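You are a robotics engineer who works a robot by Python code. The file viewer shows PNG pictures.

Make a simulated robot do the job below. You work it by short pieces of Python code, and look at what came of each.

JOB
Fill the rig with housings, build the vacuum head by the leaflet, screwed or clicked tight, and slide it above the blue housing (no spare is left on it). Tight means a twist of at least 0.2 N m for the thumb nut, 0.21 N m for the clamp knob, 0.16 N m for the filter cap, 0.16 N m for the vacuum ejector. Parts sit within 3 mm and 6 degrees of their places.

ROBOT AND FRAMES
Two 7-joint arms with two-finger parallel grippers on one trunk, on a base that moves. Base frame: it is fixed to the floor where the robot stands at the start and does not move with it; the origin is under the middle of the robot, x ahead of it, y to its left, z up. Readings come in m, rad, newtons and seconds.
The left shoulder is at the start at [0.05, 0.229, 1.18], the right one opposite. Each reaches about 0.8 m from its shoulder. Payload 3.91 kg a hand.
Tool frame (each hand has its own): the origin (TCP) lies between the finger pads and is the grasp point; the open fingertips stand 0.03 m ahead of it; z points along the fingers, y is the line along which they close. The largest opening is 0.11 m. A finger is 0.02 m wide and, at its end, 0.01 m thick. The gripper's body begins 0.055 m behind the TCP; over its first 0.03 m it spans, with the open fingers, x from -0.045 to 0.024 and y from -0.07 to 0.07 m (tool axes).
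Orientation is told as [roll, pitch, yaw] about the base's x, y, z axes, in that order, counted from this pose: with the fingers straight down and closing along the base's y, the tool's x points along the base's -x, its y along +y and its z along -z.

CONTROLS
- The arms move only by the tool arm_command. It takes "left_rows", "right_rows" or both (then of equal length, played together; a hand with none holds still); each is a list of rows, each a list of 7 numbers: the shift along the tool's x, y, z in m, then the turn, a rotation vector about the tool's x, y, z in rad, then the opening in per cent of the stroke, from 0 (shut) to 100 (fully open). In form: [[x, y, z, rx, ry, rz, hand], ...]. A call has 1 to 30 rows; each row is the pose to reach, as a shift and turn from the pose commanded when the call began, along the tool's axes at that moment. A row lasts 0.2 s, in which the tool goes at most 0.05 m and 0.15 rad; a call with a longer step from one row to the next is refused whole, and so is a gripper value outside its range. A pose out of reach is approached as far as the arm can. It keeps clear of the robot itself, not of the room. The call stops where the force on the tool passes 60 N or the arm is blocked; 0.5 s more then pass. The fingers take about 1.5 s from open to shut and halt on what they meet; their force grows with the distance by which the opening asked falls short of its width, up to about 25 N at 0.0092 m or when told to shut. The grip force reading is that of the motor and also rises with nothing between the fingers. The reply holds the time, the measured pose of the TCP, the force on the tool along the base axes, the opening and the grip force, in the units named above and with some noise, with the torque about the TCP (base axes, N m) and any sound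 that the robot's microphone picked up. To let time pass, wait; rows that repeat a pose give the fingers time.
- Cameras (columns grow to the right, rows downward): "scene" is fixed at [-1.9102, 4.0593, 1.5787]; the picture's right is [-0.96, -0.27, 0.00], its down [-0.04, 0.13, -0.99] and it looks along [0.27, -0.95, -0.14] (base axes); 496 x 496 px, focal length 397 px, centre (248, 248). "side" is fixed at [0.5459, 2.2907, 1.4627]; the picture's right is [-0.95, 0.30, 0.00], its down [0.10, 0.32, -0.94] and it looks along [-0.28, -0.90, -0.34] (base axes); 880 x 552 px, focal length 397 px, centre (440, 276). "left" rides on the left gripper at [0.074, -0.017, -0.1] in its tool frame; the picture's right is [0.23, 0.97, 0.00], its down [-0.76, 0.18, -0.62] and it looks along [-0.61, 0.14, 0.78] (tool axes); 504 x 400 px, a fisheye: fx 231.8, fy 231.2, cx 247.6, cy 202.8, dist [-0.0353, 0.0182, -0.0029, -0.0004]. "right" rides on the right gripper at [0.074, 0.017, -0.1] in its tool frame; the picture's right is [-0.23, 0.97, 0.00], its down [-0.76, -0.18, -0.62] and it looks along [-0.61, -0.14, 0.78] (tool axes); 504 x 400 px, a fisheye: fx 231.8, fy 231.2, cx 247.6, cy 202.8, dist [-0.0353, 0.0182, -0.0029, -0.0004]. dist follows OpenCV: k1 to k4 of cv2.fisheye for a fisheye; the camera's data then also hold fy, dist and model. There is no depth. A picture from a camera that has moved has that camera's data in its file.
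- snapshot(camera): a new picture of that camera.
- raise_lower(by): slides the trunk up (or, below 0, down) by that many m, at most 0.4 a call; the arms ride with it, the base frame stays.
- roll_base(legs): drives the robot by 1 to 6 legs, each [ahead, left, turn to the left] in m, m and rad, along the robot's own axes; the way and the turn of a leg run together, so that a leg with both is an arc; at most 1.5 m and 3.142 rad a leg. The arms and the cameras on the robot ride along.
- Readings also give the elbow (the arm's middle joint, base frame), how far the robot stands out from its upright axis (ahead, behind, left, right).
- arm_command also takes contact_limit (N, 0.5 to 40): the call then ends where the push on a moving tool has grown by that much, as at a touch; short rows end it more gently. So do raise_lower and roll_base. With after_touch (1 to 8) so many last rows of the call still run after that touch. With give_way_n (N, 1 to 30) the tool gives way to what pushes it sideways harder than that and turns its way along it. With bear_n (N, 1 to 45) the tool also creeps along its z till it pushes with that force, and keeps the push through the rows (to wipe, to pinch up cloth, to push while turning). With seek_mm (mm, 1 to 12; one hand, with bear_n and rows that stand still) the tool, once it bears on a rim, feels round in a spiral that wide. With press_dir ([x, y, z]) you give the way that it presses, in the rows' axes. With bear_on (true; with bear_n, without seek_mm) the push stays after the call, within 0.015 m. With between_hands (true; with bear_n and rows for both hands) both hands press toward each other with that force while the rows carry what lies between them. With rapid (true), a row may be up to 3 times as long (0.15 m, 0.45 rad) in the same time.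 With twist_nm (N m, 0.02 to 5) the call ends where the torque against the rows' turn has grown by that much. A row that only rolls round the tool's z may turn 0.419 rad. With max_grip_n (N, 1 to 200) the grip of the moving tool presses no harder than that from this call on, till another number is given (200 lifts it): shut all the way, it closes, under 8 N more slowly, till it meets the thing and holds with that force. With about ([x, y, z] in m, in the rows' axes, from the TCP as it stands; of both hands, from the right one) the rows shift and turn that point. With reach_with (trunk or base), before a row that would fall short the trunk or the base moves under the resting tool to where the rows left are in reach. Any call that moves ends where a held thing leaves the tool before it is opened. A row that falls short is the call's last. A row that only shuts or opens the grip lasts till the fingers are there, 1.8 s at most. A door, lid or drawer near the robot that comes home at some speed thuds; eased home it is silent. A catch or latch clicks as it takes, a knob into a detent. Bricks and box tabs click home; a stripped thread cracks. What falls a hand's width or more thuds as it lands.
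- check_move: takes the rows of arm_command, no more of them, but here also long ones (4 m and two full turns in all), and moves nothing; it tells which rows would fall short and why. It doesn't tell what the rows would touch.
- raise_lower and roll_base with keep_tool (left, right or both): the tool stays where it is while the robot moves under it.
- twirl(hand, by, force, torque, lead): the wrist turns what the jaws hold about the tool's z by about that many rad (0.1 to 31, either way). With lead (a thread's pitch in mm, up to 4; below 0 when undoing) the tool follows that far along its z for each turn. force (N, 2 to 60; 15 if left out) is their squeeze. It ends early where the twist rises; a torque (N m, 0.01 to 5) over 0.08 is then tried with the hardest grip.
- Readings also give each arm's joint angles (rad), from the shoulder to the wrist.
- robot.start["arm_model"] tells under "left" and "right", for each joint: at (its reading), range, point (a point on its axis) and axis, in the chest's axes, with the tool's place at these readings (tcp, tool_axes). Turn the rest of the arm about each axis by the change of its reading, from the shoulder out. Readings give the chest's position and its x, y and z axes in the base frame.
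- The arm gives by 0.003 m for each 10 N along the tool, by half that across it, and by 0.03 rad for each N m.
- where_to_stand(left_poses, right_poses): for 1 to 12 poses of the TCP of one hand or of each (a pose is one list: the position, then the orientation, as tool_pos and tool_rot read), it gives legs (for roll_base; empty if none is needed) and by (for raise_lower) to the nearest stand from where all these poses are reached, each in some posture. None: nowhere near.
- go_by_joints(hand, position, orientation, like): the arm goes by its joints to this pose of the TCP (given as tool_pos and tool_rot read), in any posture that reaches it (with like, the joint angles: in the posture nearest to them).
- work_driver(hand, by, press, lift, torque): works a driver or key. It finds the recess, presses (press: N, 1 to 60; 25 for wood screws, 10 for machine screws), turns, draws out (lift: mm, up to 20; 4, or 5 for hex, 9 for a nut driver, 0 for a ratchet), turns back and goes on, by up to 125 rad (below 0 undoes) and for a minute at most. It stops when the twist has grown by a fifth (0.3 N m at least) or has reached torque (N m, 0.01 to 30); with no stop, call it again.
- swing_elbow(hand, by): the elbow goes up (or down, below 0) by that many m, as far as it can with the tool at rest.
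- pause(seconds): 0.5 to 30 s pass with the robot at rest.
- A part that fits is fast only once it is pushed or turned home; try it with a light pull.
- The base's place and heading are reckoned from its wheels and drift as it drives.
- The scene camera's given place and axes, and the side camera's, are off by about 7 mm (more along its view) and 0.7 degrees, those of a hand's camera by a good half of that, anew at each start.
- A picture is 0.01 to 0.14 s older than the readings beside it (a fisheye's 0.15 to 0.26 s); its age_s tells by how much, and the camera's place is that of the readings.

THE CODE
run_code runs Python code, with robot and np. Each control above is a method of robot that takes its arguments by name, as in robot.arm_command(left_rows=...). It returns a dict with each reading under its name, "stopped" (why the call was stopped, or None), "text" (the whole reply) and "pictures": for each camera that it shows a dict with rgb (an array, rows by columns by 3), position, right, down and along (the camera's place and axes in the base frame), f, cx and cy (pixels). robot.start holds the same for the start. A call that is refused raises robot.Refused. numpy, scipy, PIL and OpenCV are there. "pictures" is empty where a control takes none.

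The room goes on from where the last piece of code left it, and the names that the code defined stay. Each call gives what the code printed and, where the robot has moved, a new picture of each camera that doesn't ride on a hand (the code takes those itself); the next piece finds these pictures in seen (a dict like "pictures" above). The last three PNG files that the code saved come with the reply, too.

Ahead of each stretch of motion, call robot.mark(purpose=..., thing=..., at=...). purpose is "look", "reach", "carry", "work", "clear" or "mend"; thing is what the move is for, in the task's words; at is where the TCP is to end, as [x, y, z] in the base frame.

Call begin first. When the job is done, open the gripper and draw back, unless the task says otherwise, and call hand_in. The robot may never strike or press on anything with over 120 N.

Request:
begin()

```text
The code runs in /workdir/runs/start0.
t: 0.0
left_tool_pos: [0.304, 0.1766, 1.1448]
left_tool_rot: [-0.002, -0.001, 0.001]
left_ft_force: [0.9, -0.4, -0.3]
left_moment: [-0.05, 0.01, 0.02]
left_finger_gap: 0.11
left_grasp_force: 0.1
left_joint angles: [2.028, 0.915, -1.47, 2.238, 2.082, -1.749, 1.386]
left_elbow: [0.2324, 0.4622, 1.2726]
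right_tool_pos: [0.4072, -0.0891, 1.1398]
right_tool_rot: [0.0, 0.0, 0.0]
right_ft_force: [-0.4, 0.2, -1.1]
right_moment: [0.01, 0.03, 0.0]
right_finger_gap: 0.1099
right_grasp_force: 0.0
right_joint angles: [1.705, 0.494, -1.246, 1.796, -1.358, 1.918, -1.784]
right_elbow: [0.3243, -0.3614, 1.226]
trunk travel left (down, up): [-0.4, 0.103]
robot x, y, heading: [-0.0001, 0.0017, 0.005]
stands out: [0.452, 0.295, 0.523, 0.424]
chest position: [-0.001, -0.0002, 1.1802]
chest axes: [[1.0, 0.0, 0.0], [0.0, 1.0, 0.0], [0.0, 0.0, 1.0]]
at 0 s; pictures: scene, side
```

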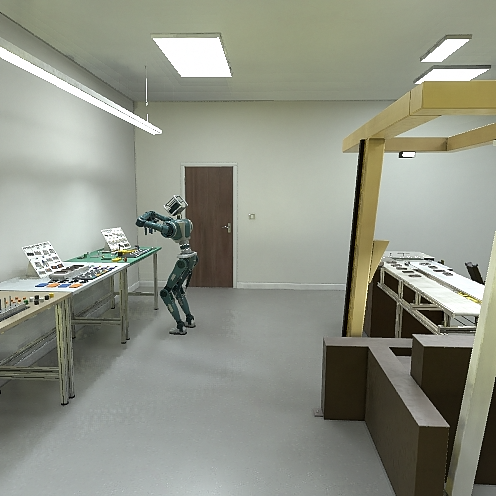

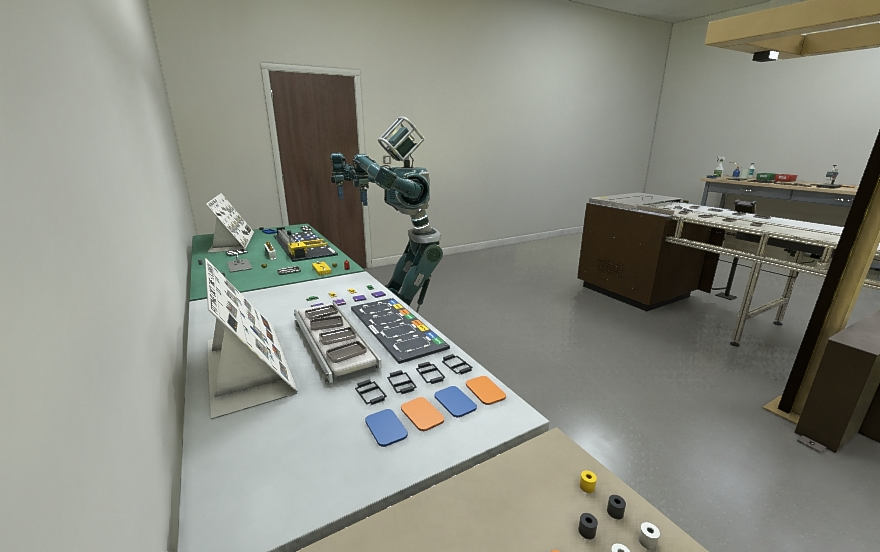

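```python
from PIL import Image
import cv2, json
print({k:v for k,v in robot.start.items() if k not in('pictures','text')})
P={}
for c in ['left','right','side','scene']:
    r=robot.snapshot(camera=c)
    p=r['pictures'][c]; P[c]=p
    print(c,{k:v for k,v in p.items() if k!='rgb'})
def save(p,name,s=2,box=None):
    im=Image.fromarray(p['rgb'] if isinstance(p,dict) else p)
    if box: im=im.crop(box)
    im=im.resize((int(im.width*s),int(im.height*s)),Image.BICUBIC); im.save(name)
save(P['left'],'l.png',2.5);save(P['right'],'r.png',2.5);save(P['side'],'s.png',5,(180,170,400,310))
```

```text
{'stopped': None, 't': 0.0, 'left_tool_pos': [0.304, 0.1766, 1.1448], 'left_tool_rot': [-0.002, -0.001, 0.001], 'left_ft_force': [0.9, -0.4, -0.3], 'left_moment': [-0.05, 0.01, 0.02], 'left_finger_gap': 0.11, 'left_grasp_force': 0.1, 'left_joint angles': [2.028, 0.915, -1.47, 2.238, 2.082, -1.749, 1.386], 'left_elbow': [0.2324, 0.4622, 1.2726], 'right_tool_pos': [0.4072, -0.0891, 1.1398], 'right_tool_rot': [0.0, 0.0, 0.0], 'right_ft_force': [-0.4, 0.2, -1.1], 'right_moment': [0.01, 0.03, 0.0], 'right_finger_gap': 0.1099, 'right_grasp_force': 0.0, 'right_joint angles': [1.705, 0.494, -1.246, 1.796, -1.358, 1.918, -1.784], 'right_elbow': [0.3243, -0.3614, 1.226], 'trunk travel left (down, up)': [-0.4, 0.103], 'robot x, y, heading': [-0.0001, 0.0017, 0.005], 'stands out': [0.452, 0.295, 0.523, 0.424], 'chest position': [-0.001, -0.0002, 1.1802], 'chest axes': [[1.0, 0.0, 0.0], [0.0, 1.0, 0.0], [0.0, 0.0, 1.0]], 'arm_model': {'left': {'at': [2.02737, 0.9149, -1.46992, 2.23716, 2.08235, -1.74882, 1.38492], 'range': [[-1.15192, 2.96706], [-0.40143, 2.56563], [-2.56563, 2.56563], [0.03491, 2.51327], [-2.86234, 2.86234], [-2.00713, 2.00713], [-3.00197, 3.00197]], 'point': [[0.05, 0.1646,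 0.0], [0.05, 0.229, 0.0], [0.1009, 0.3027, 0.025], [0.2329, 0.4626, 0.0921], [0.2673, 0.3747, 0.1188], [0.3047, 0.1775, 0.1552], [0.3047, 0.1774, 0.1002]], 'axis': [[0.0, -1.0, 0.0], [-0.4408, 0.0, 0.8976], [-0.5474, -0.7926, -0.2688], [0.5103, -0.0615, -0.8578], [-0.1831, 0.9668, -0.1782], [-0.9825, -0.1862, -0.0004], [-0.0006, 0.001, 1.0]], 'slides': [False, False, False, False, False, False, False], 'tcp': [0.3048, 0.1773, -0.0348], 'tool_axes': [[-1.0, -0.0015, -0.0006], [-0.0015, 1.0, -0.001], [0.0006, -0.001, -1.0]]}, 'right': {'at': [1.70519, 0.49463, -1.24634, 1.79542, -1.35769, 1.91812, -1.7832], 'range': [[-1.15192, 2.96706], [-0.40143, 2.56563], [-2.56563, 2.56563], [0.03491, 2.51327], [-2.86234, 2.86234], [-2.00713, 2.00713], [-3.00197, 3.00197]], 'point': [[0.05, -0.1646, 0.0], [0.05, -0.229, 0.0], [0.1311, -0.2732, 0.011], [0.3284, -0.3595, 0.0441], [0.3663, -0.2768, 0.0807], [0.4069, -0.0893, 0.1502], [0.4069, -0.0893, 0.0952]], 'axis': [[0.0, -1.0, 0.0], [0.134, 0.0, -0.991], [0.8722, -0.4748, 0.1179], [-0.2769, -0.2805, 0.919], [0.1988, 0.919, 0.3404], [-0.9774, 0.2113, 0.0001], [-0.0001, 0.0001, -1.0]], 'slides': [False, False, False, False, False, False, False], 'tcp': [0.4069, -0.0893, -0.0398], 'tool_axes': [[-1.0, 0.0005, 0.0001], [0.0005, 1.0, 0.0001], [-0.0001, 0.0001, -1.0]]}}}
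left {'position': array([0.2311, 0.1608, 1.2457]), 'right': array([-0.2277,  0.9737, -0.0018]), 'down': array([0.7604, 0.1789, 0.6242]), 'along': array([ 0.6082,  0.1407, -0.7812]), 'f': 231.8, 'cx': 247.6, 'cy': 202.8, 'fy': 231.2, 'dist': array([-0.0353,  0.0182, -0.0029, -0.0004]), 'model': 'fisheye', 'age_s': 0.204}
right {'position': array([ 0.3321, -0.0718,  1.2404]), 'right': array([2.274e-01, 9.738e-01, 2.000e-04]), 'down': array([ 0.7623, -0.1781,  0.6222]), 'along': array([ 0.6059, -0.1413, -0.7828]), 'f': 231.8, 'cx': 247.6, 'cy': 202.8, 'fy': 231.2, 'dist': array([-0.0353,  0.0182, -0.0029, -0.0004]), 'model': 'fisheye', 'age_s': 0.246}
side {'position': array([0.5459, 2.2907, 1.4627]), 'right': array([-0.9532,  0.3024,  0.    ]), 'down': array([ 0.1022,  0.3221, -0.9412]), 'along': array([-0.2846, -0.8971, -0.3379]), 'f': 396.8, 'cx': 440.0, 'cy': 276.0, 'age_s': 0.095}
scene {'position': array([-1.9102,  4.0593,  1.5787]), 'right': array([-0.963 , -0.2695,  0.    ]), 'down': array([-0.0377,  0.1348, -0.9902]), 'along': array([ 0.2668, -0.9535, -0.1399]), 'f': 397.2, 'cx': 248.0, 'cy': 248.0, 'age_s': 0.083}
at 0 s; pictures: l.png, r.png, s.png
```

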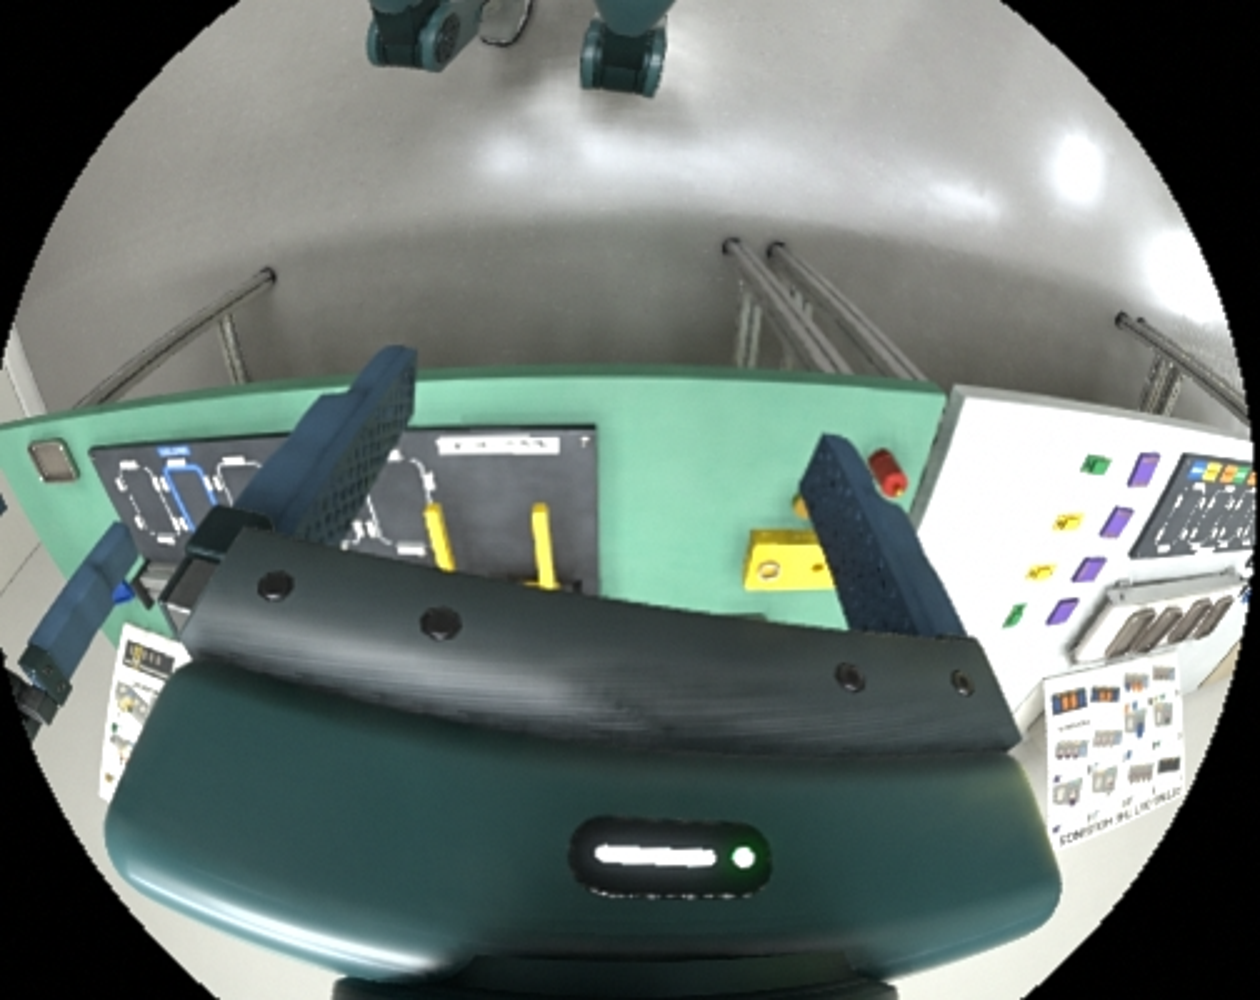

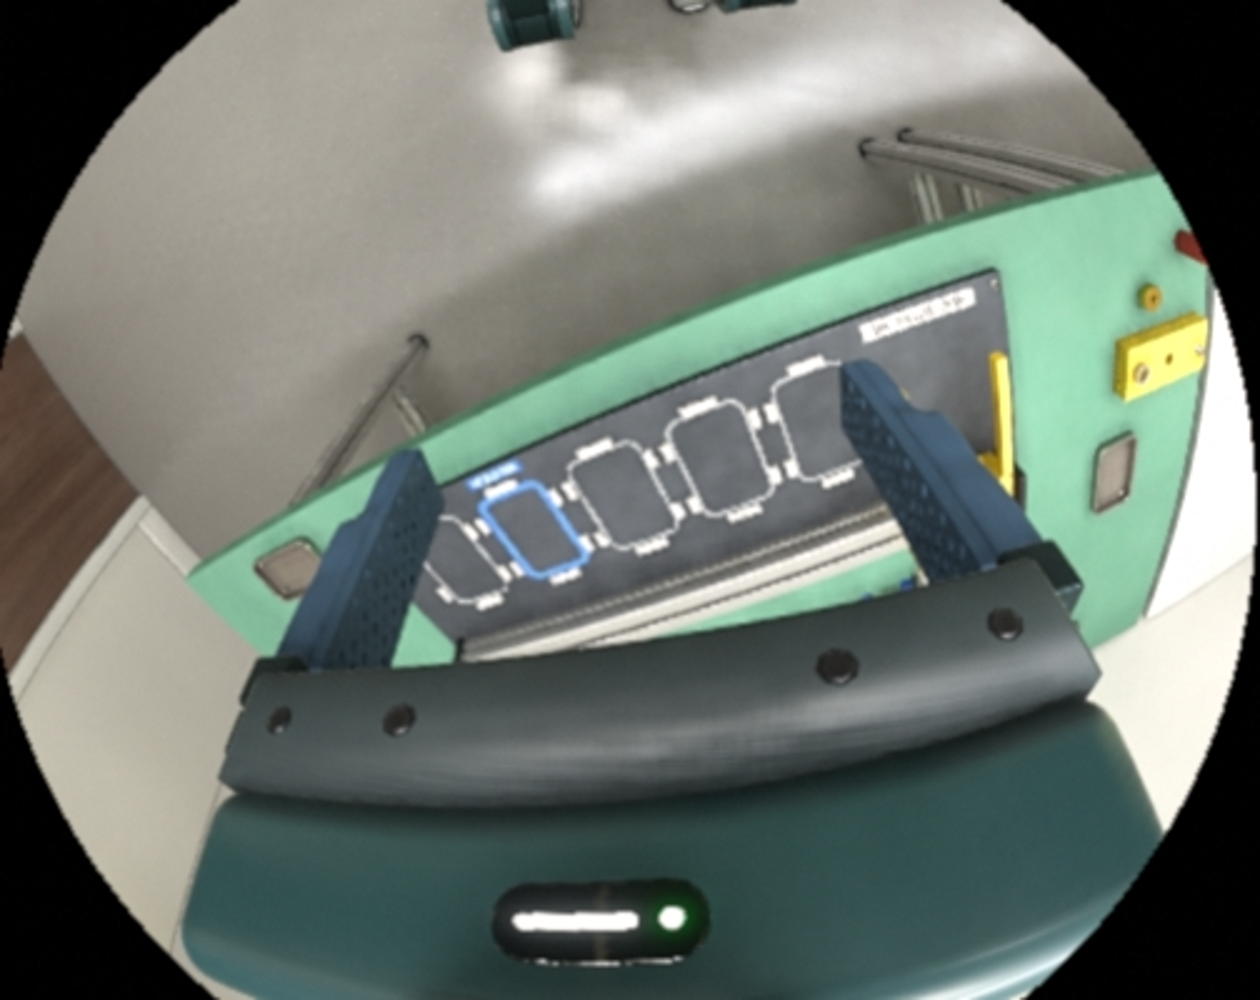

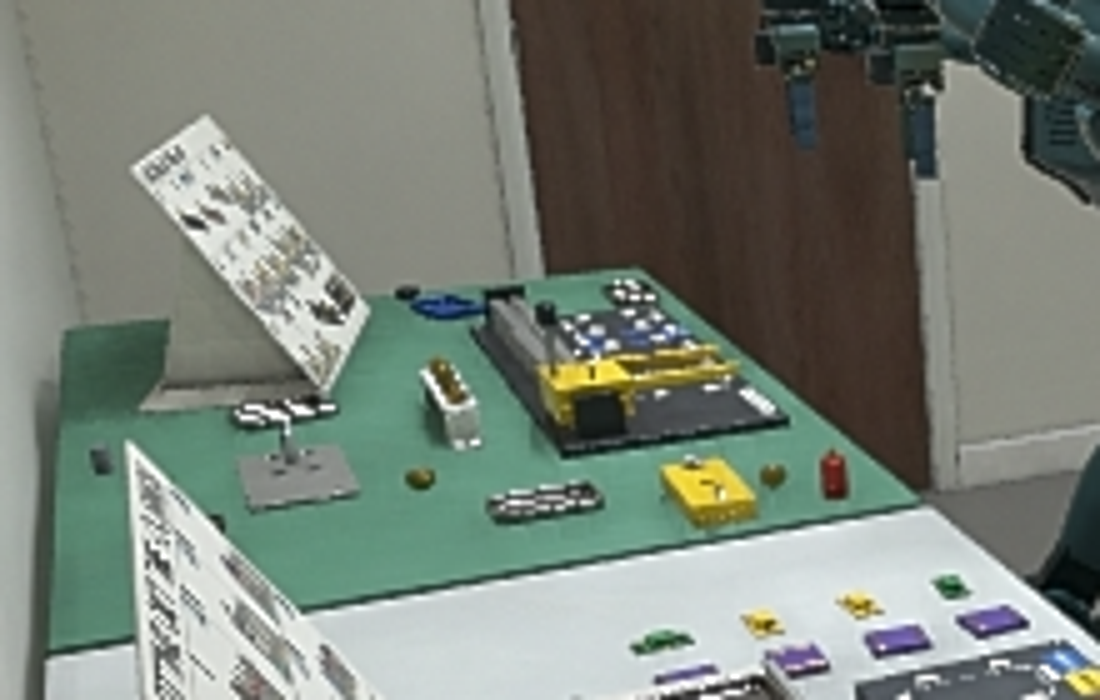

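```python
from scipy.spatial.transform import Rotation as Rot
import pickle, time
def ray(p,u,v):
    if p.get('model')=='fisheye':
        x=(u-p['cx'])/p['f']; y=(v-p['cy'])/p['fy']; td=np.hypot(x,y); k=p['dist']; t=td
        for _ in range(20):
            f=t*(1+k[0]*t**2+k[1]*t**4+k[2]*t**6+k[3]*t**8)-td
            df=1+3*k[0]*t**2+5*k[1]*t**4+7*k[2]*t**6+9*k[3]*t**8
            t-=f/df
        s=np.sin(t)/max(td,1e-9); d=np.array([x*s,y*s,np.cos(t)])
    else:
        d=np.array([(u-p['cx'])/p['f'],(v-p['cy'])/p['f'],1.]); d/=np.linalg.norm(d)
    d=d[0]*np.array(p['right'])+d[1]*np.array(p['down'])+d[2]*np.array(p['along'])
    return np.array(p['position']),d/np.linalg.norm(d)
def proj(p,X):
    X=np.asarray(X,float); D=X-np.array(p['position'])
    x=D@np.array(p['right']);y=D@np.array(p['down']);z=D@np.array(p['along'])
    if p.get('model')=='fisheye':
        r=np.hypot(x,y)+1e-12; t=np.arctan2(r,z); k=p['dist']
        t=np.minimum(t,1.6)
        td=t*(1+k[0]*t**2+k[1]*t**4+k[2]*t**6+k[3]*t**8)
        return np.stack([p['cx']+p['f']*td*x/r,p['cy']+p['fy']*td*y/r],-1)
    return np.stack([p['cx']+p['f']*x/z,p['cy']+p['f']*y/z],-1)
def onz(p,u,v,z):
    o,d=ray(p,u,v); return o+d*(z-o[2])/d[2]
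def tri(obs):
    A=np.zeros((3,3));b=np.zeros(3)
    for p,u,v in obs:
        o,d=ray(p,u,v); M=np.eye(3)-np.outer(d,d); A+=M;b+=M@o
    X=np.linalg.solve(A,b)
    return X,[np.round(proj(p,X)-[u,v],1).tolist() for p,u,v in obs]
def planeview(p,O,U,V,w,h):
    jj,ii=np.meshgrid(np.arange(w),np.arange(h))
    X=np.array(O)+jj[...,None]*np.array(U)+ii[...,None]*np.array(V)
    uv=proj(p,X).astype(np.float32)
    return cv2.remap(np.ascontiguousarray(p['rgb']),uv[...,0],uv[...,1],cv2.INTER_CUBIC)
def top(p,z,x0,x1,y0,y1,res=0.001,grid=0.05,name=None):
    w=int((y1-y0)/res);h=int((x1-x0)/res)
    im=planeview(p,[x1,y1,z],[0,-res,0],[-res,0,0],w,h).copy()
    if grid:
        for x in np.arange(np.ceil(x0/grid)*grid,x1,grid):
            i=int(round((x1-x)/res)); cv2.line(im,(0,i),(8,i),(255,0,0),1); cv2.putText(im,'%.3f'%x,(10,i+4),0,0.4,(255,0,0),1)
            for y in np.arange(np.ceil(y0/grid)*grid,y1,grid):
                j=int(round((y1-y)/res)); cv2.drawMarker(im,(j,i),(255,0,0),cv2.MARKER_CROSS,5,1)
        for y in np.arange(np.ceil(y0/grid)*grid,y1,grid):
            j=int(round((y1-y)/res)); cv2.putText(im,'%.3f'%y,(j-18,12),0,0.4,(255,0,0),1)
    if name: Image.fromarray(im).save(name)
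    return im
np.set_printoptions(precision=4,suppress=True,linewidth=160)
L,R_,S=P['left'],P['right'],P['side']
print(tri([(L,597/2.5,426/2.5),(R_,997/2.5,268/2.5),(S,180+790/5,170+420/5)]))
print(tri([(L,769/2.5,569/2.5),(R_,1142/2.5,373/2.5)]))
print(tri([(L,52/2.5,460/2.5),(R_,288/2.5,568/2.5)]))
print(tri([(L,540/2.5,505/2.5),(R_,998/2.5,354/2.5)]))
```

```text
(array([0.4574, 0.1938, 0.8603]), [[-0.9, 0.0], [0.7, -3.8], [-1.4, -0.1]])
(array([0.5691, 0.3849, 0.8693]), [[0.1, 1.5], [-0.6, -1.3]])
(array([ 0.6814, -0.5748,  0.7947]), [[-0.3, -0.8], [0.7, 0.7]])
(array([0.5125, 0.1646, 0.9048]), [[0.2, 1.8], [-0.8, -1.7]])
at 0 s; pictures: none, as the robot has not moved
```

```python
top(L,0.85,0.3,1.2,-0.8,0.7,0.0012,0.1,'l.png');top(R_,0.85,0.3,1.2,-0.8,0.7,0.0012,0.1,'r.png')
# average several side pictures
ims=[robot.snapshot(camera='side')['pictures']['side']['rgb'].astype(float) for _ in range(6)]
S=dict(S);S['rgb']=np.mean(ims,0).astype(np.uint8)
top(S,0.85,0.3,1.3,-0.9,0.7,0.0012,0.1,'s.png');
```

```text
at 0 s; pictures: l.png, r.png, s.png
```

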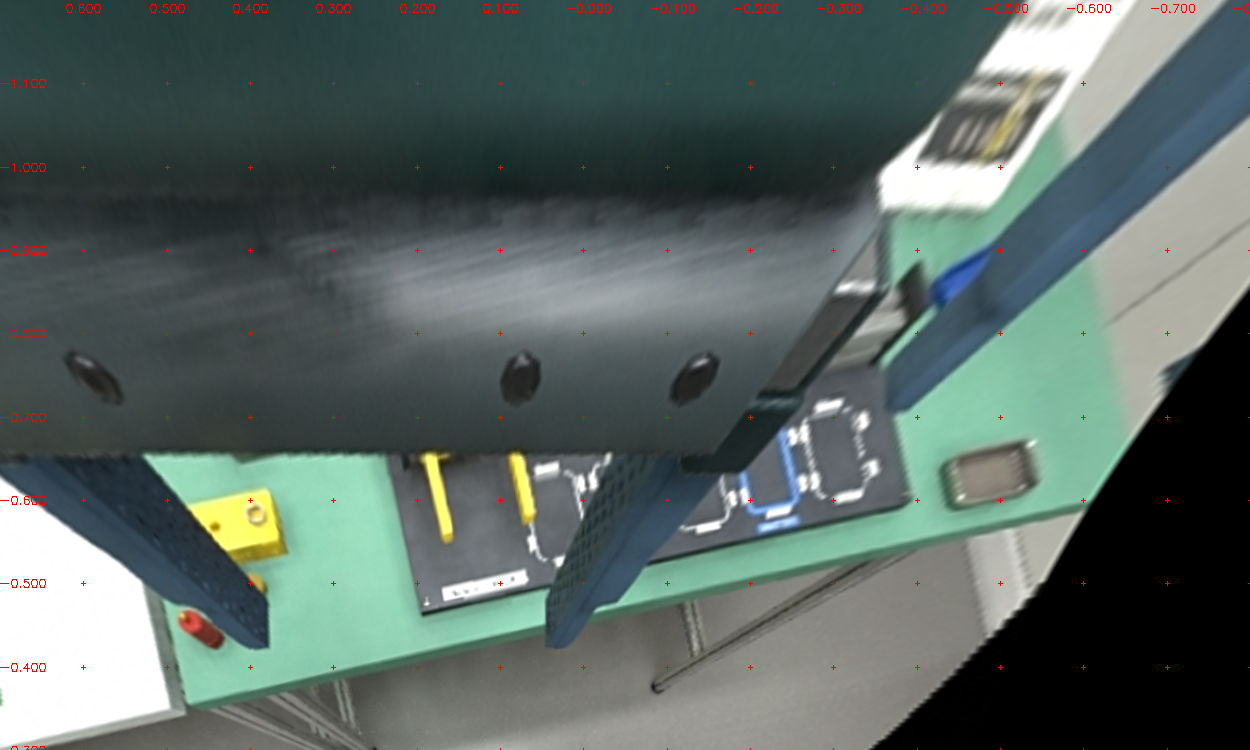

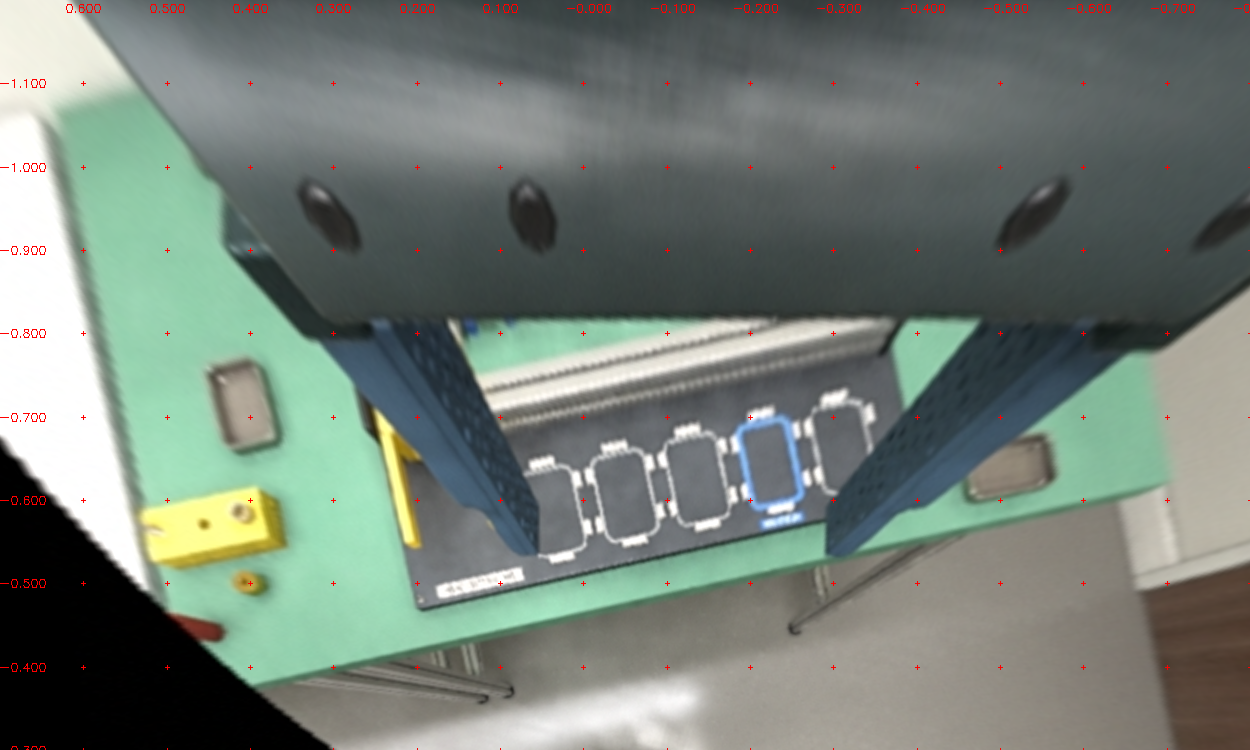

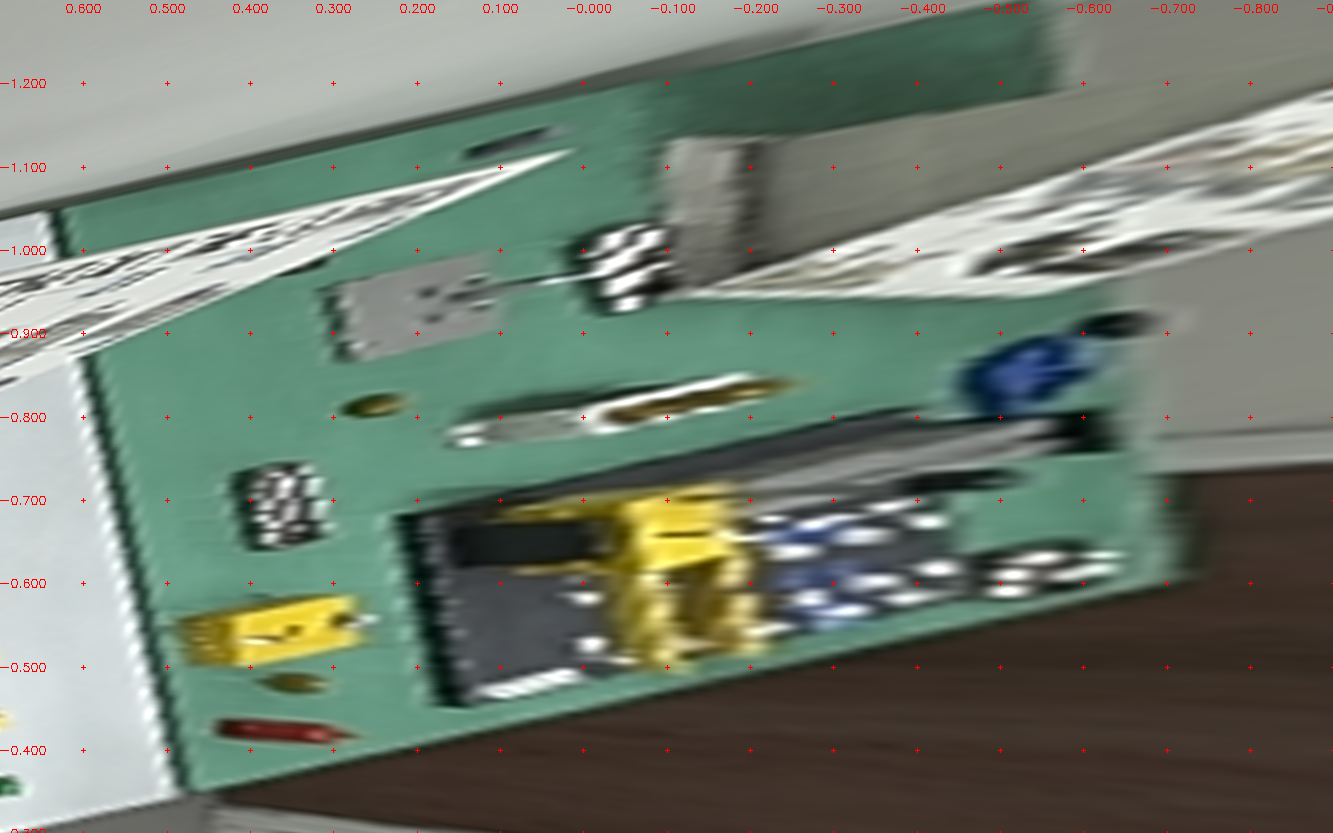

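```python
ims=[robot.snapshot(camera='scene')['pictures']['scene']['rgb'].astype(float) for _ in range(6)]
C=dict(P['scene']);C['rgb']=np.mean(ims,0).astype(np.uint8)
save(C,'c.png',7,(80,185,220,345))
save(S,'s.png',4,(300,100,500,340))
for uv in [(328,394),(372,312),(140,408)]:
    print(onz(S,180+uv[0]/5,170+uv[1]/5,0.85))
print(onz(L,123/2.5,623/2.5,0.85))
print(robot.where_to_stand(left_poses=[[1.12,0.13,0.87,0,0,0.218]]))
```

```text
[ 0.939  -0.1014  0.85  ]
[ 0.9379 -0.5155  0.85  ]
[ 1.1289 -0.1024  0.85  ]
[ 0.9563 -0.4922  0.85  ]
{'stopped': None, 'text': 'legs: None\nby: None', 'legs': None, 'by': None, 'pictures': {}}
at 0 s; pictures: scene, side, c.png, s.png
```

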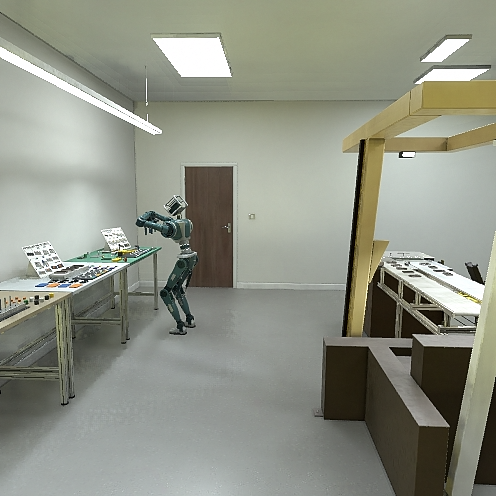

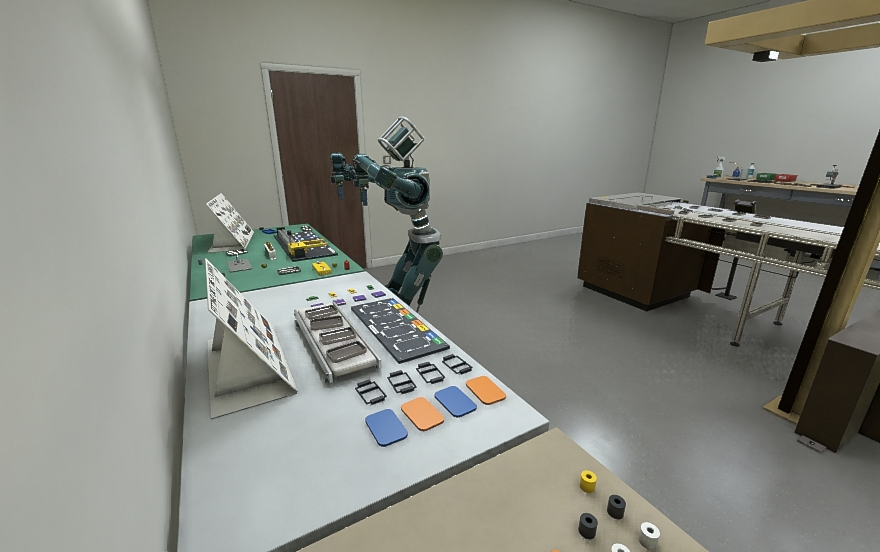

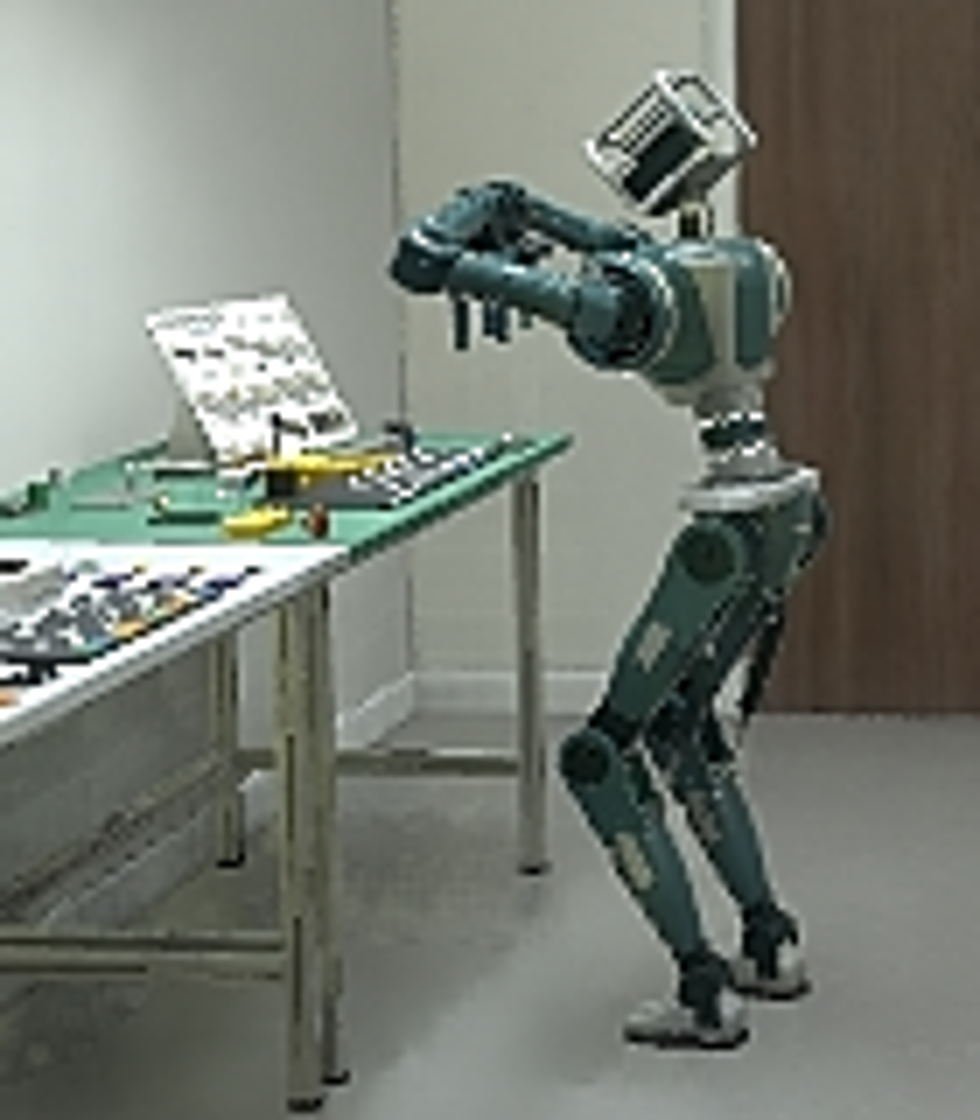

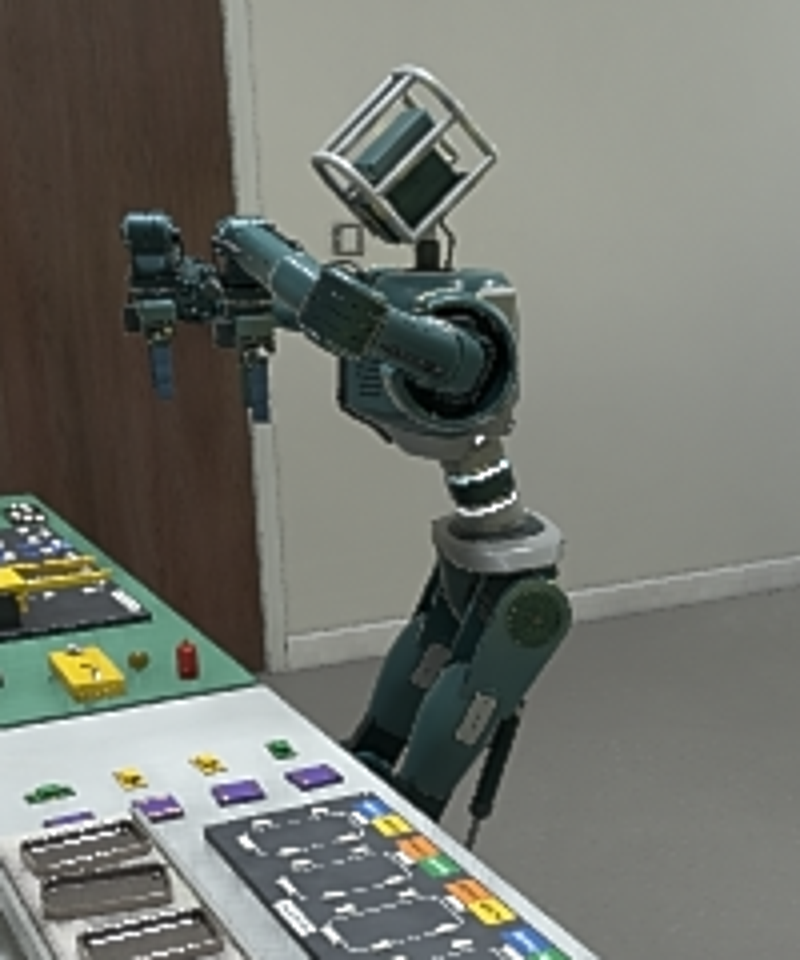

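```python
R0=np.diag([-1.,1,-1])
def RPY(r,p,y): return Rot.from_euler('xyz',[r,p,y]).as_matrix()@R0
def toRPY(R): return Rot.from_matrix(R@R0.T).as_euler('xyz')
ST={}
def upd(r,show=True):
    for k,v in r.items():
        if k not in('pictures','text'): ST[k]=v
    ST['last']=r
    if show:
        if r.get('stopped'): print('STOPPED:',r['stopped'])
        known=('t:','left_','right_','trunk','robot x','stands','chest','at ')
        ex=[l for l in r['text'].split('\n') if not l.startswith(known)]
        if ex: print(' | '.join(ex))
    return r
upd(robot.start,False)
def pose(h): return np.array(ST[h+'_tool_pos']),RPY(*ST[h+'_tool_rot'])
def st(h):
    print(h,'t',ST['t'],'p',ST[h+'_tool_pos'],'r',ST[h+'_tool_rot'],'F',ST[h+'_ft_force'],'M',ST[h+'_moment'],'gap',ST[h+'_finger_gap'],'gf',ST[h+'_grasp_force'],'q',ST[h+'_joint angles'],'el',ST[h+'_elbow'])
PICS={}
def snap(c,name=None,n=1):
    p=robot.snapshot(camera=c)['pictures'][c]
    if n>1:
        a=[p['rgb'].astype(float)]+[robot.snapshot(camera=c)['pictures'][c]['rgb'].astype(float) for _ in range(n-1)]
        p=dict(p);p['rgb']=np.clip(np.mean(a[1:],0)+.5,0,255).astype(np.uint8)
    if name: PICS[name]=p
    return p
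A=0.218
robot.mark(purpose='reach',thing='rig',at=[0.71,-0.09,1.14])
r=upd(robot.roll_base(legs=[[0.285,-0.118,A]]))
print(r['text'])
```

```text
t: 2.4
left_tool_pos: [0.5524, 0.1553, 1.1447]
left_tool_rot: [-0.002, 0.001, 0.228]
left_ft_force: [0.2, -0.1, 0.5]
left_moment: [-0.02, 0.02, 0.01]
left_finger_gap: 0.11
left_grasp_force: 0.1
left_joint angles: [2.028, 0.915, -1.47, 2.238, 2.082, -1.749, 1.386]
left_elbow: [0.4189, 0.4152, 1.2729]
right_tool_pos: [0.7127, -0.0821, 1.14]
right_tool_rot: [0.0, -0.001, 0.224]
right_ft_force: [0.5, -0.9, -0.1]
right_moment: [0.02, 0.02, 0.0]
right_finger_gap: 0.1099
right_grasp_force: 0.0
right_joint angles: [1.705, 0.494, -1.246, 1.796, -1.358, 1.918, -1.784]
right_elbow: [0.6979, -0.364, 1.2238]
trunk travel left (down, up): [-0.4, 0.103]
robot x, y, heading: [0.2925, -0.0879, 0.222]
stands out: [0.452, 0.295, 0.523, 0.424]
chest position: [0.295, -0.087, 1.1806]
chest axes: [[0.9748, 0.223, -0.0005], [-0.223, 0.9748, 0.0001], [0.0005, 0.0, 1.0]]
at 2 s; pictures: scene, side
```

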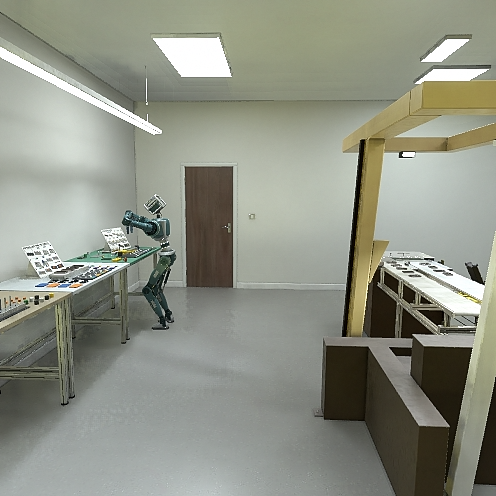

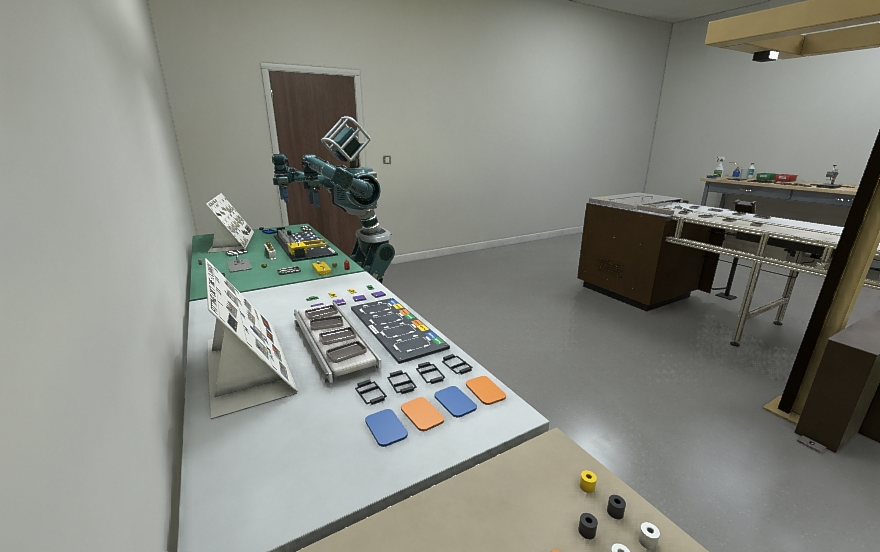

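```python
Ra=Rot.from_euler('z',A).as_matrix()
def W(u,v,z): return Ra@np.array([u,v,z])
def T(X): return np.asarray(X)@Ra
def topT(p,z,u0,u1,v0,v1,res=0.001,grid=0.05,name=None):
    q=dict(p)
    for k in('position','right','down','along'): q[k]=T(p[k])
    return top(q,z,u0,u1,v0,v1,res,grid,name)
def inT(p):
    q=dict(p)
    for k in('position','right','down','along'): q[k]=T(p[k])
    return q
def save180(p,name,s=2,box=None):
    im=Image.fromarray(p['rgb'])
    if box: im=im.crop(box)
    im.resize((int(im.width*s),int(im.height*s)),Image.BICUBIC).rotate(180).save(name)
L1=snap('left','L1',4);R1=snap('right','R1',4)
topT(L1,0.85,0.4,1.15,-0.85,0.45,0.001,0.1,'l.png');topT(R1,0.85,0.4,1.15,-0.85,0.45,0.001,0.1,'r.png');
```

```text
at 2 s; pictures: l.png, r.png
```

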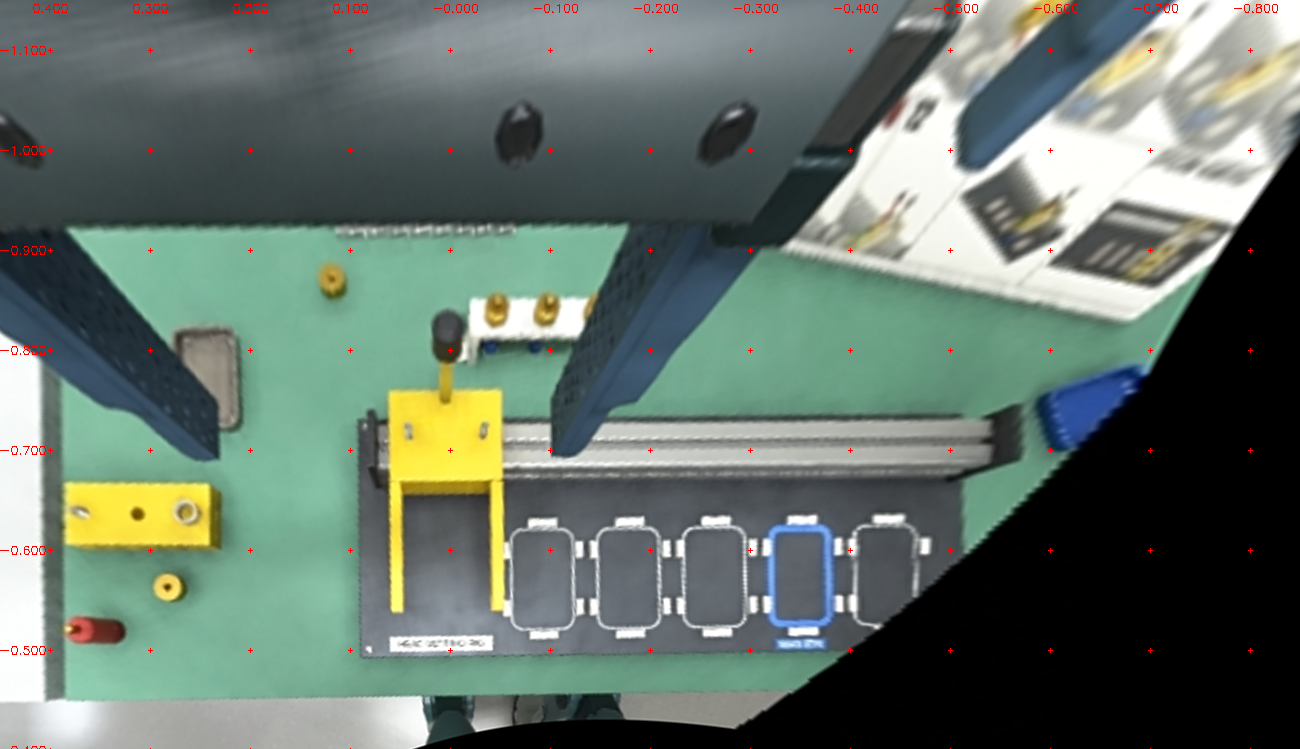

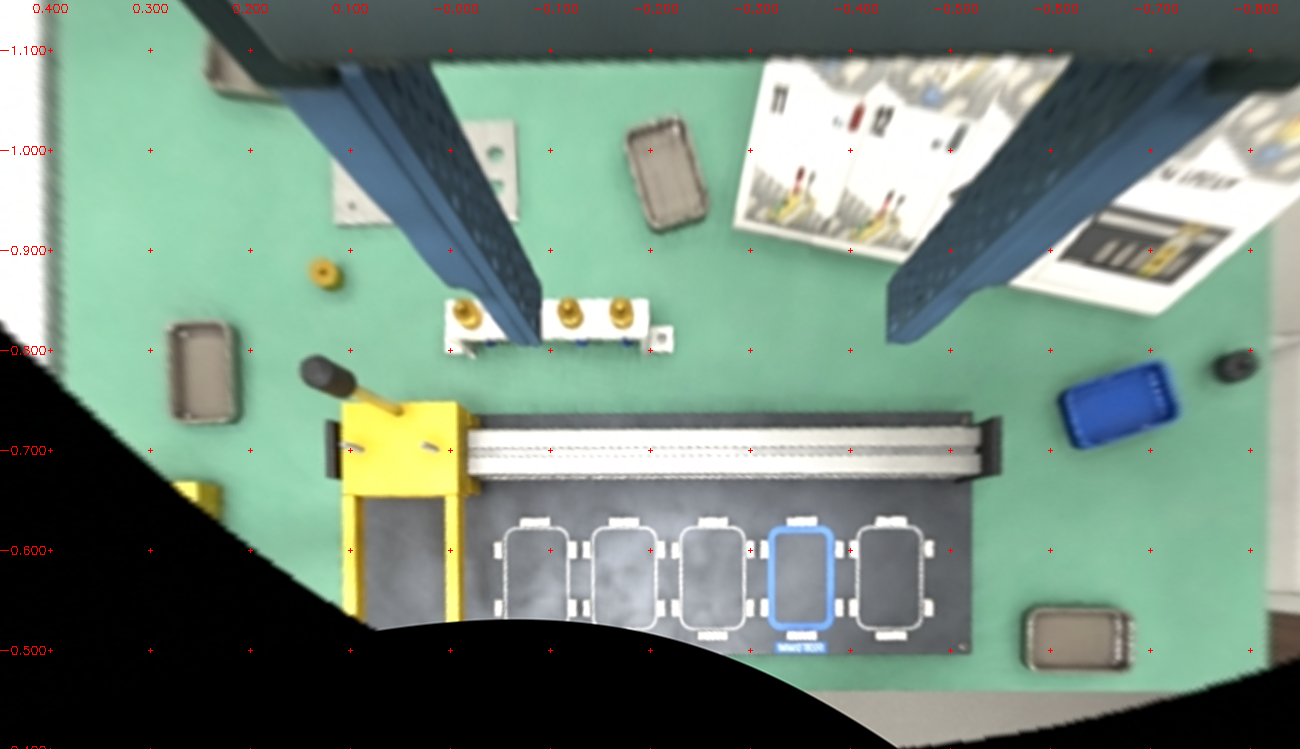

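```python
from scipy.spatial.transform import Slerp
def poseT(h):
    p,R=pose(h); return T(p),Ra.T@R
def stT(h):
    p,R=poseT(h)
    print(h,'t',ST['t'],'pT',p,'rT',toRPY(R),'F',T(ST[h+'_ft_force']).round(1),'M',T(ST[h+'_moment']).round(2),'gap',ST[h+'_finger_gap'],'gf',ST[h+'_grasp_force'],'\n   q',ST[h+'_joint angles'],'elT',T(ST[h+'_elbow']))
GR={'left':100.,'right':100.}
def pct(w): return float(np.clip(w/0.11*100,0,100))
def mkrows(h,wps,vs=0.045,rs=0.135,n=None,ease=True):
    """wps: list of (p,R,grip%) in T; None keeps. rows pass through each waypoint"""
    p0,Rr0=poseT(h); g=GR[h]; p,R=p0,Rr0; out=[]
    for wi,wp in enumerate(wps):
        p1=p if wp[0] is None else np.array(wp[0],float); R1=R if wp[1] is None else wp[1]; g1=g if wp[2] is None else wp[2]
        v=wp[3] if len(wp)>3 and wp[3] else vs
        rv=Rot.from_matrix(R.T@R1).as_rotvec()
        k=max(1,int(np.ceil(max(np.linalg.norm(p1-p)/v,np.linalg.norm(rv)/rs)-1e-6)))
        if len(wp)>4: k=max(k,wp[4])
        for i in range(1,k+1):
            s=i/k
            out.append((p+(p1-p)*s,R@Rot.from_rotvec(rv*s).as_matrix(),g+(g1-g)*s))
        p,R,g=p1,R1,g1
    return out
def torows(h,poses):
    p0,Rr0=poseT(h)
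    return [[*map(float,Rr0.T@(p-p0)),*map(float,Rot.from_matrix(Rr0.T@R).as_rotvec()),float(g)] for p,R,g in poses]
def stretch(h,ps,n):
    if len(ps)==n: return ps
    p0,Rr0=poseT(h); ps=[(p0,Rr0,GR[h])]+ps; m=len(ps)-1
    sl=Slerp(np.arange(m+1),Rot.from_matrix([x[1] for x in ps])); out=[]
    for i in range(1,n+1):
        s=min(i*m/n,m); j=min(int(s),m-1); f=s-j
        out.append((ps[j][0]*(1-f)+ps[j+1][0]*f,sl([s]).as_matrix()[0],ps[j][2]*(1-f)+ps[j+1][2]*f))
    return out
def go(left=None,right=None,check=False,show=True,vs=0.045,**kw):
    d={h:mkrows(h,w,vs) for h,w in(('left',left),('right',right)) if w}
    n=max(len(v) for v in d.values())
    d={h:stretch(h,v,n) for h,v in d.items()}
    if check:
        r=robot.check_move(**{h+'_rows':torows(h,v[:30] if n<=30 else v[1::2]) for h,v in d.items()}); print(n,'rows:',r['text']); return r
    for i in range(0,n,30):
        r=upd(robot.arm_command(**{h+'_rows':torows(h,v[i:i+30]) for h,v in d.items()},**kw))
        for h,v in d.items(): GR[h]=v[i:i+30][-1][2]
        if r.get('stopped'): break
    if show:
        for h in d: stT(h)
    return r
def mark(purpose,thing,at): robot.mark(purpose=purpose,thing=thing,at=[float(x) for x in W(*at)])
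CAM={'left':np.array([0.074,-0.017,-0.1]),'right':np.array([0.074,0.017,-0.1])}
Rr=RPY(0,-0.56,-0.21); pr=np.array([0.775,-0.475,1.14])-Rr@CAM['right']
Rl=RPY(0,-0.15,0); pl=np.array([0.76,0.14,1.10])
print(pr)
go(left=[(pl,Rl,100)],right=[(pr,Rr,100)],check=True)
```

```text
[ 0.8847 -0.5158  1.0946]
8 rows: every row is in reach
at 2 s; pictures: scene, side
```

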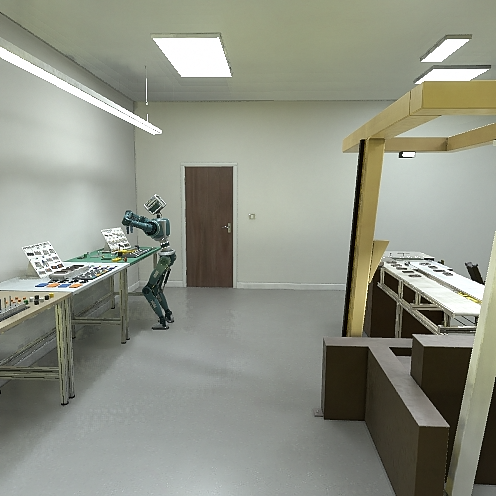

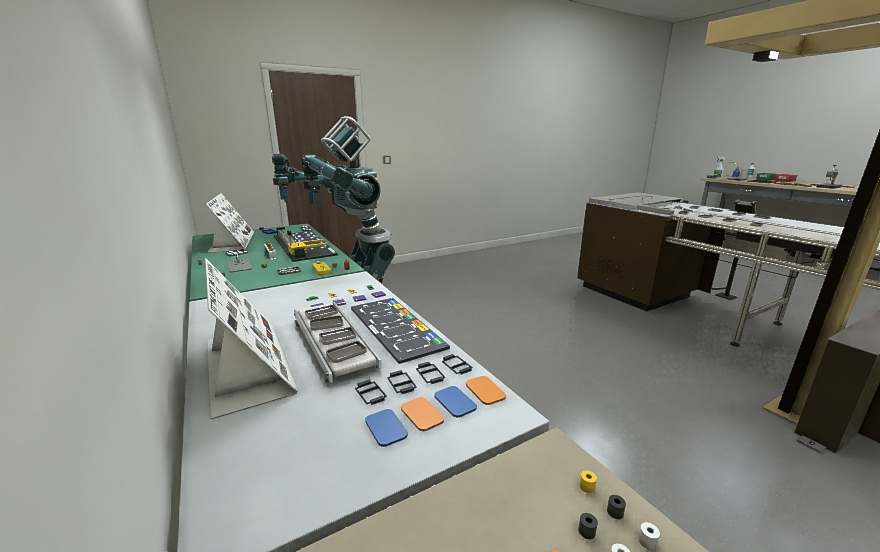

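```python
mark('look','leaflet',pr)
go(left=[(pl,Rl,100)],right=[(pr,Rr,100)])
robot.snapshot(camera='left')
L2=inT(snap('left','L2',5));R2=inT(snap('right','R2',6))
save180(R2,'r.png',3,(30,0,480,300)); top(L2,0.85,0.5,1.2,-0.3,0.45,0.0006,0.05,'l.png');
```

```text
left joints allow a turn about the tool's z of: [3.665, -2.269] | right joints allow a turn about the tool's z of: [5.585, -0.524]
left t 4.9 pT [0.7627 0.1379 1.1013] rT [-0.001 -0.147 -0.   ] F [ 0.4 -0.6  0.2] M [-0.03 -0.    0.04] gap 0.11 gf 0.0 
   q [1.843, 0.955, -1.592, 1.695, 1.655, -1.639, 0.733] elT [0.5071 0.3227 1.2313]
right t 4.9 pT [ 0.8843 -0.5168  1.0958] rT [ 0.    -0.558 -0.206] F [ 0.3 -0.1 -0.1] M [ 0.04 -0.02  0.03] gap 0.1099 gf 0.0 
   q [1.696, 0.962, -1.515, 1.442, -1.881, 1.309, -2.423] elT [ 0.5162 -0.6189  1.201 ]
at 5 s; pictures: scene, side, r.png, l.png
```

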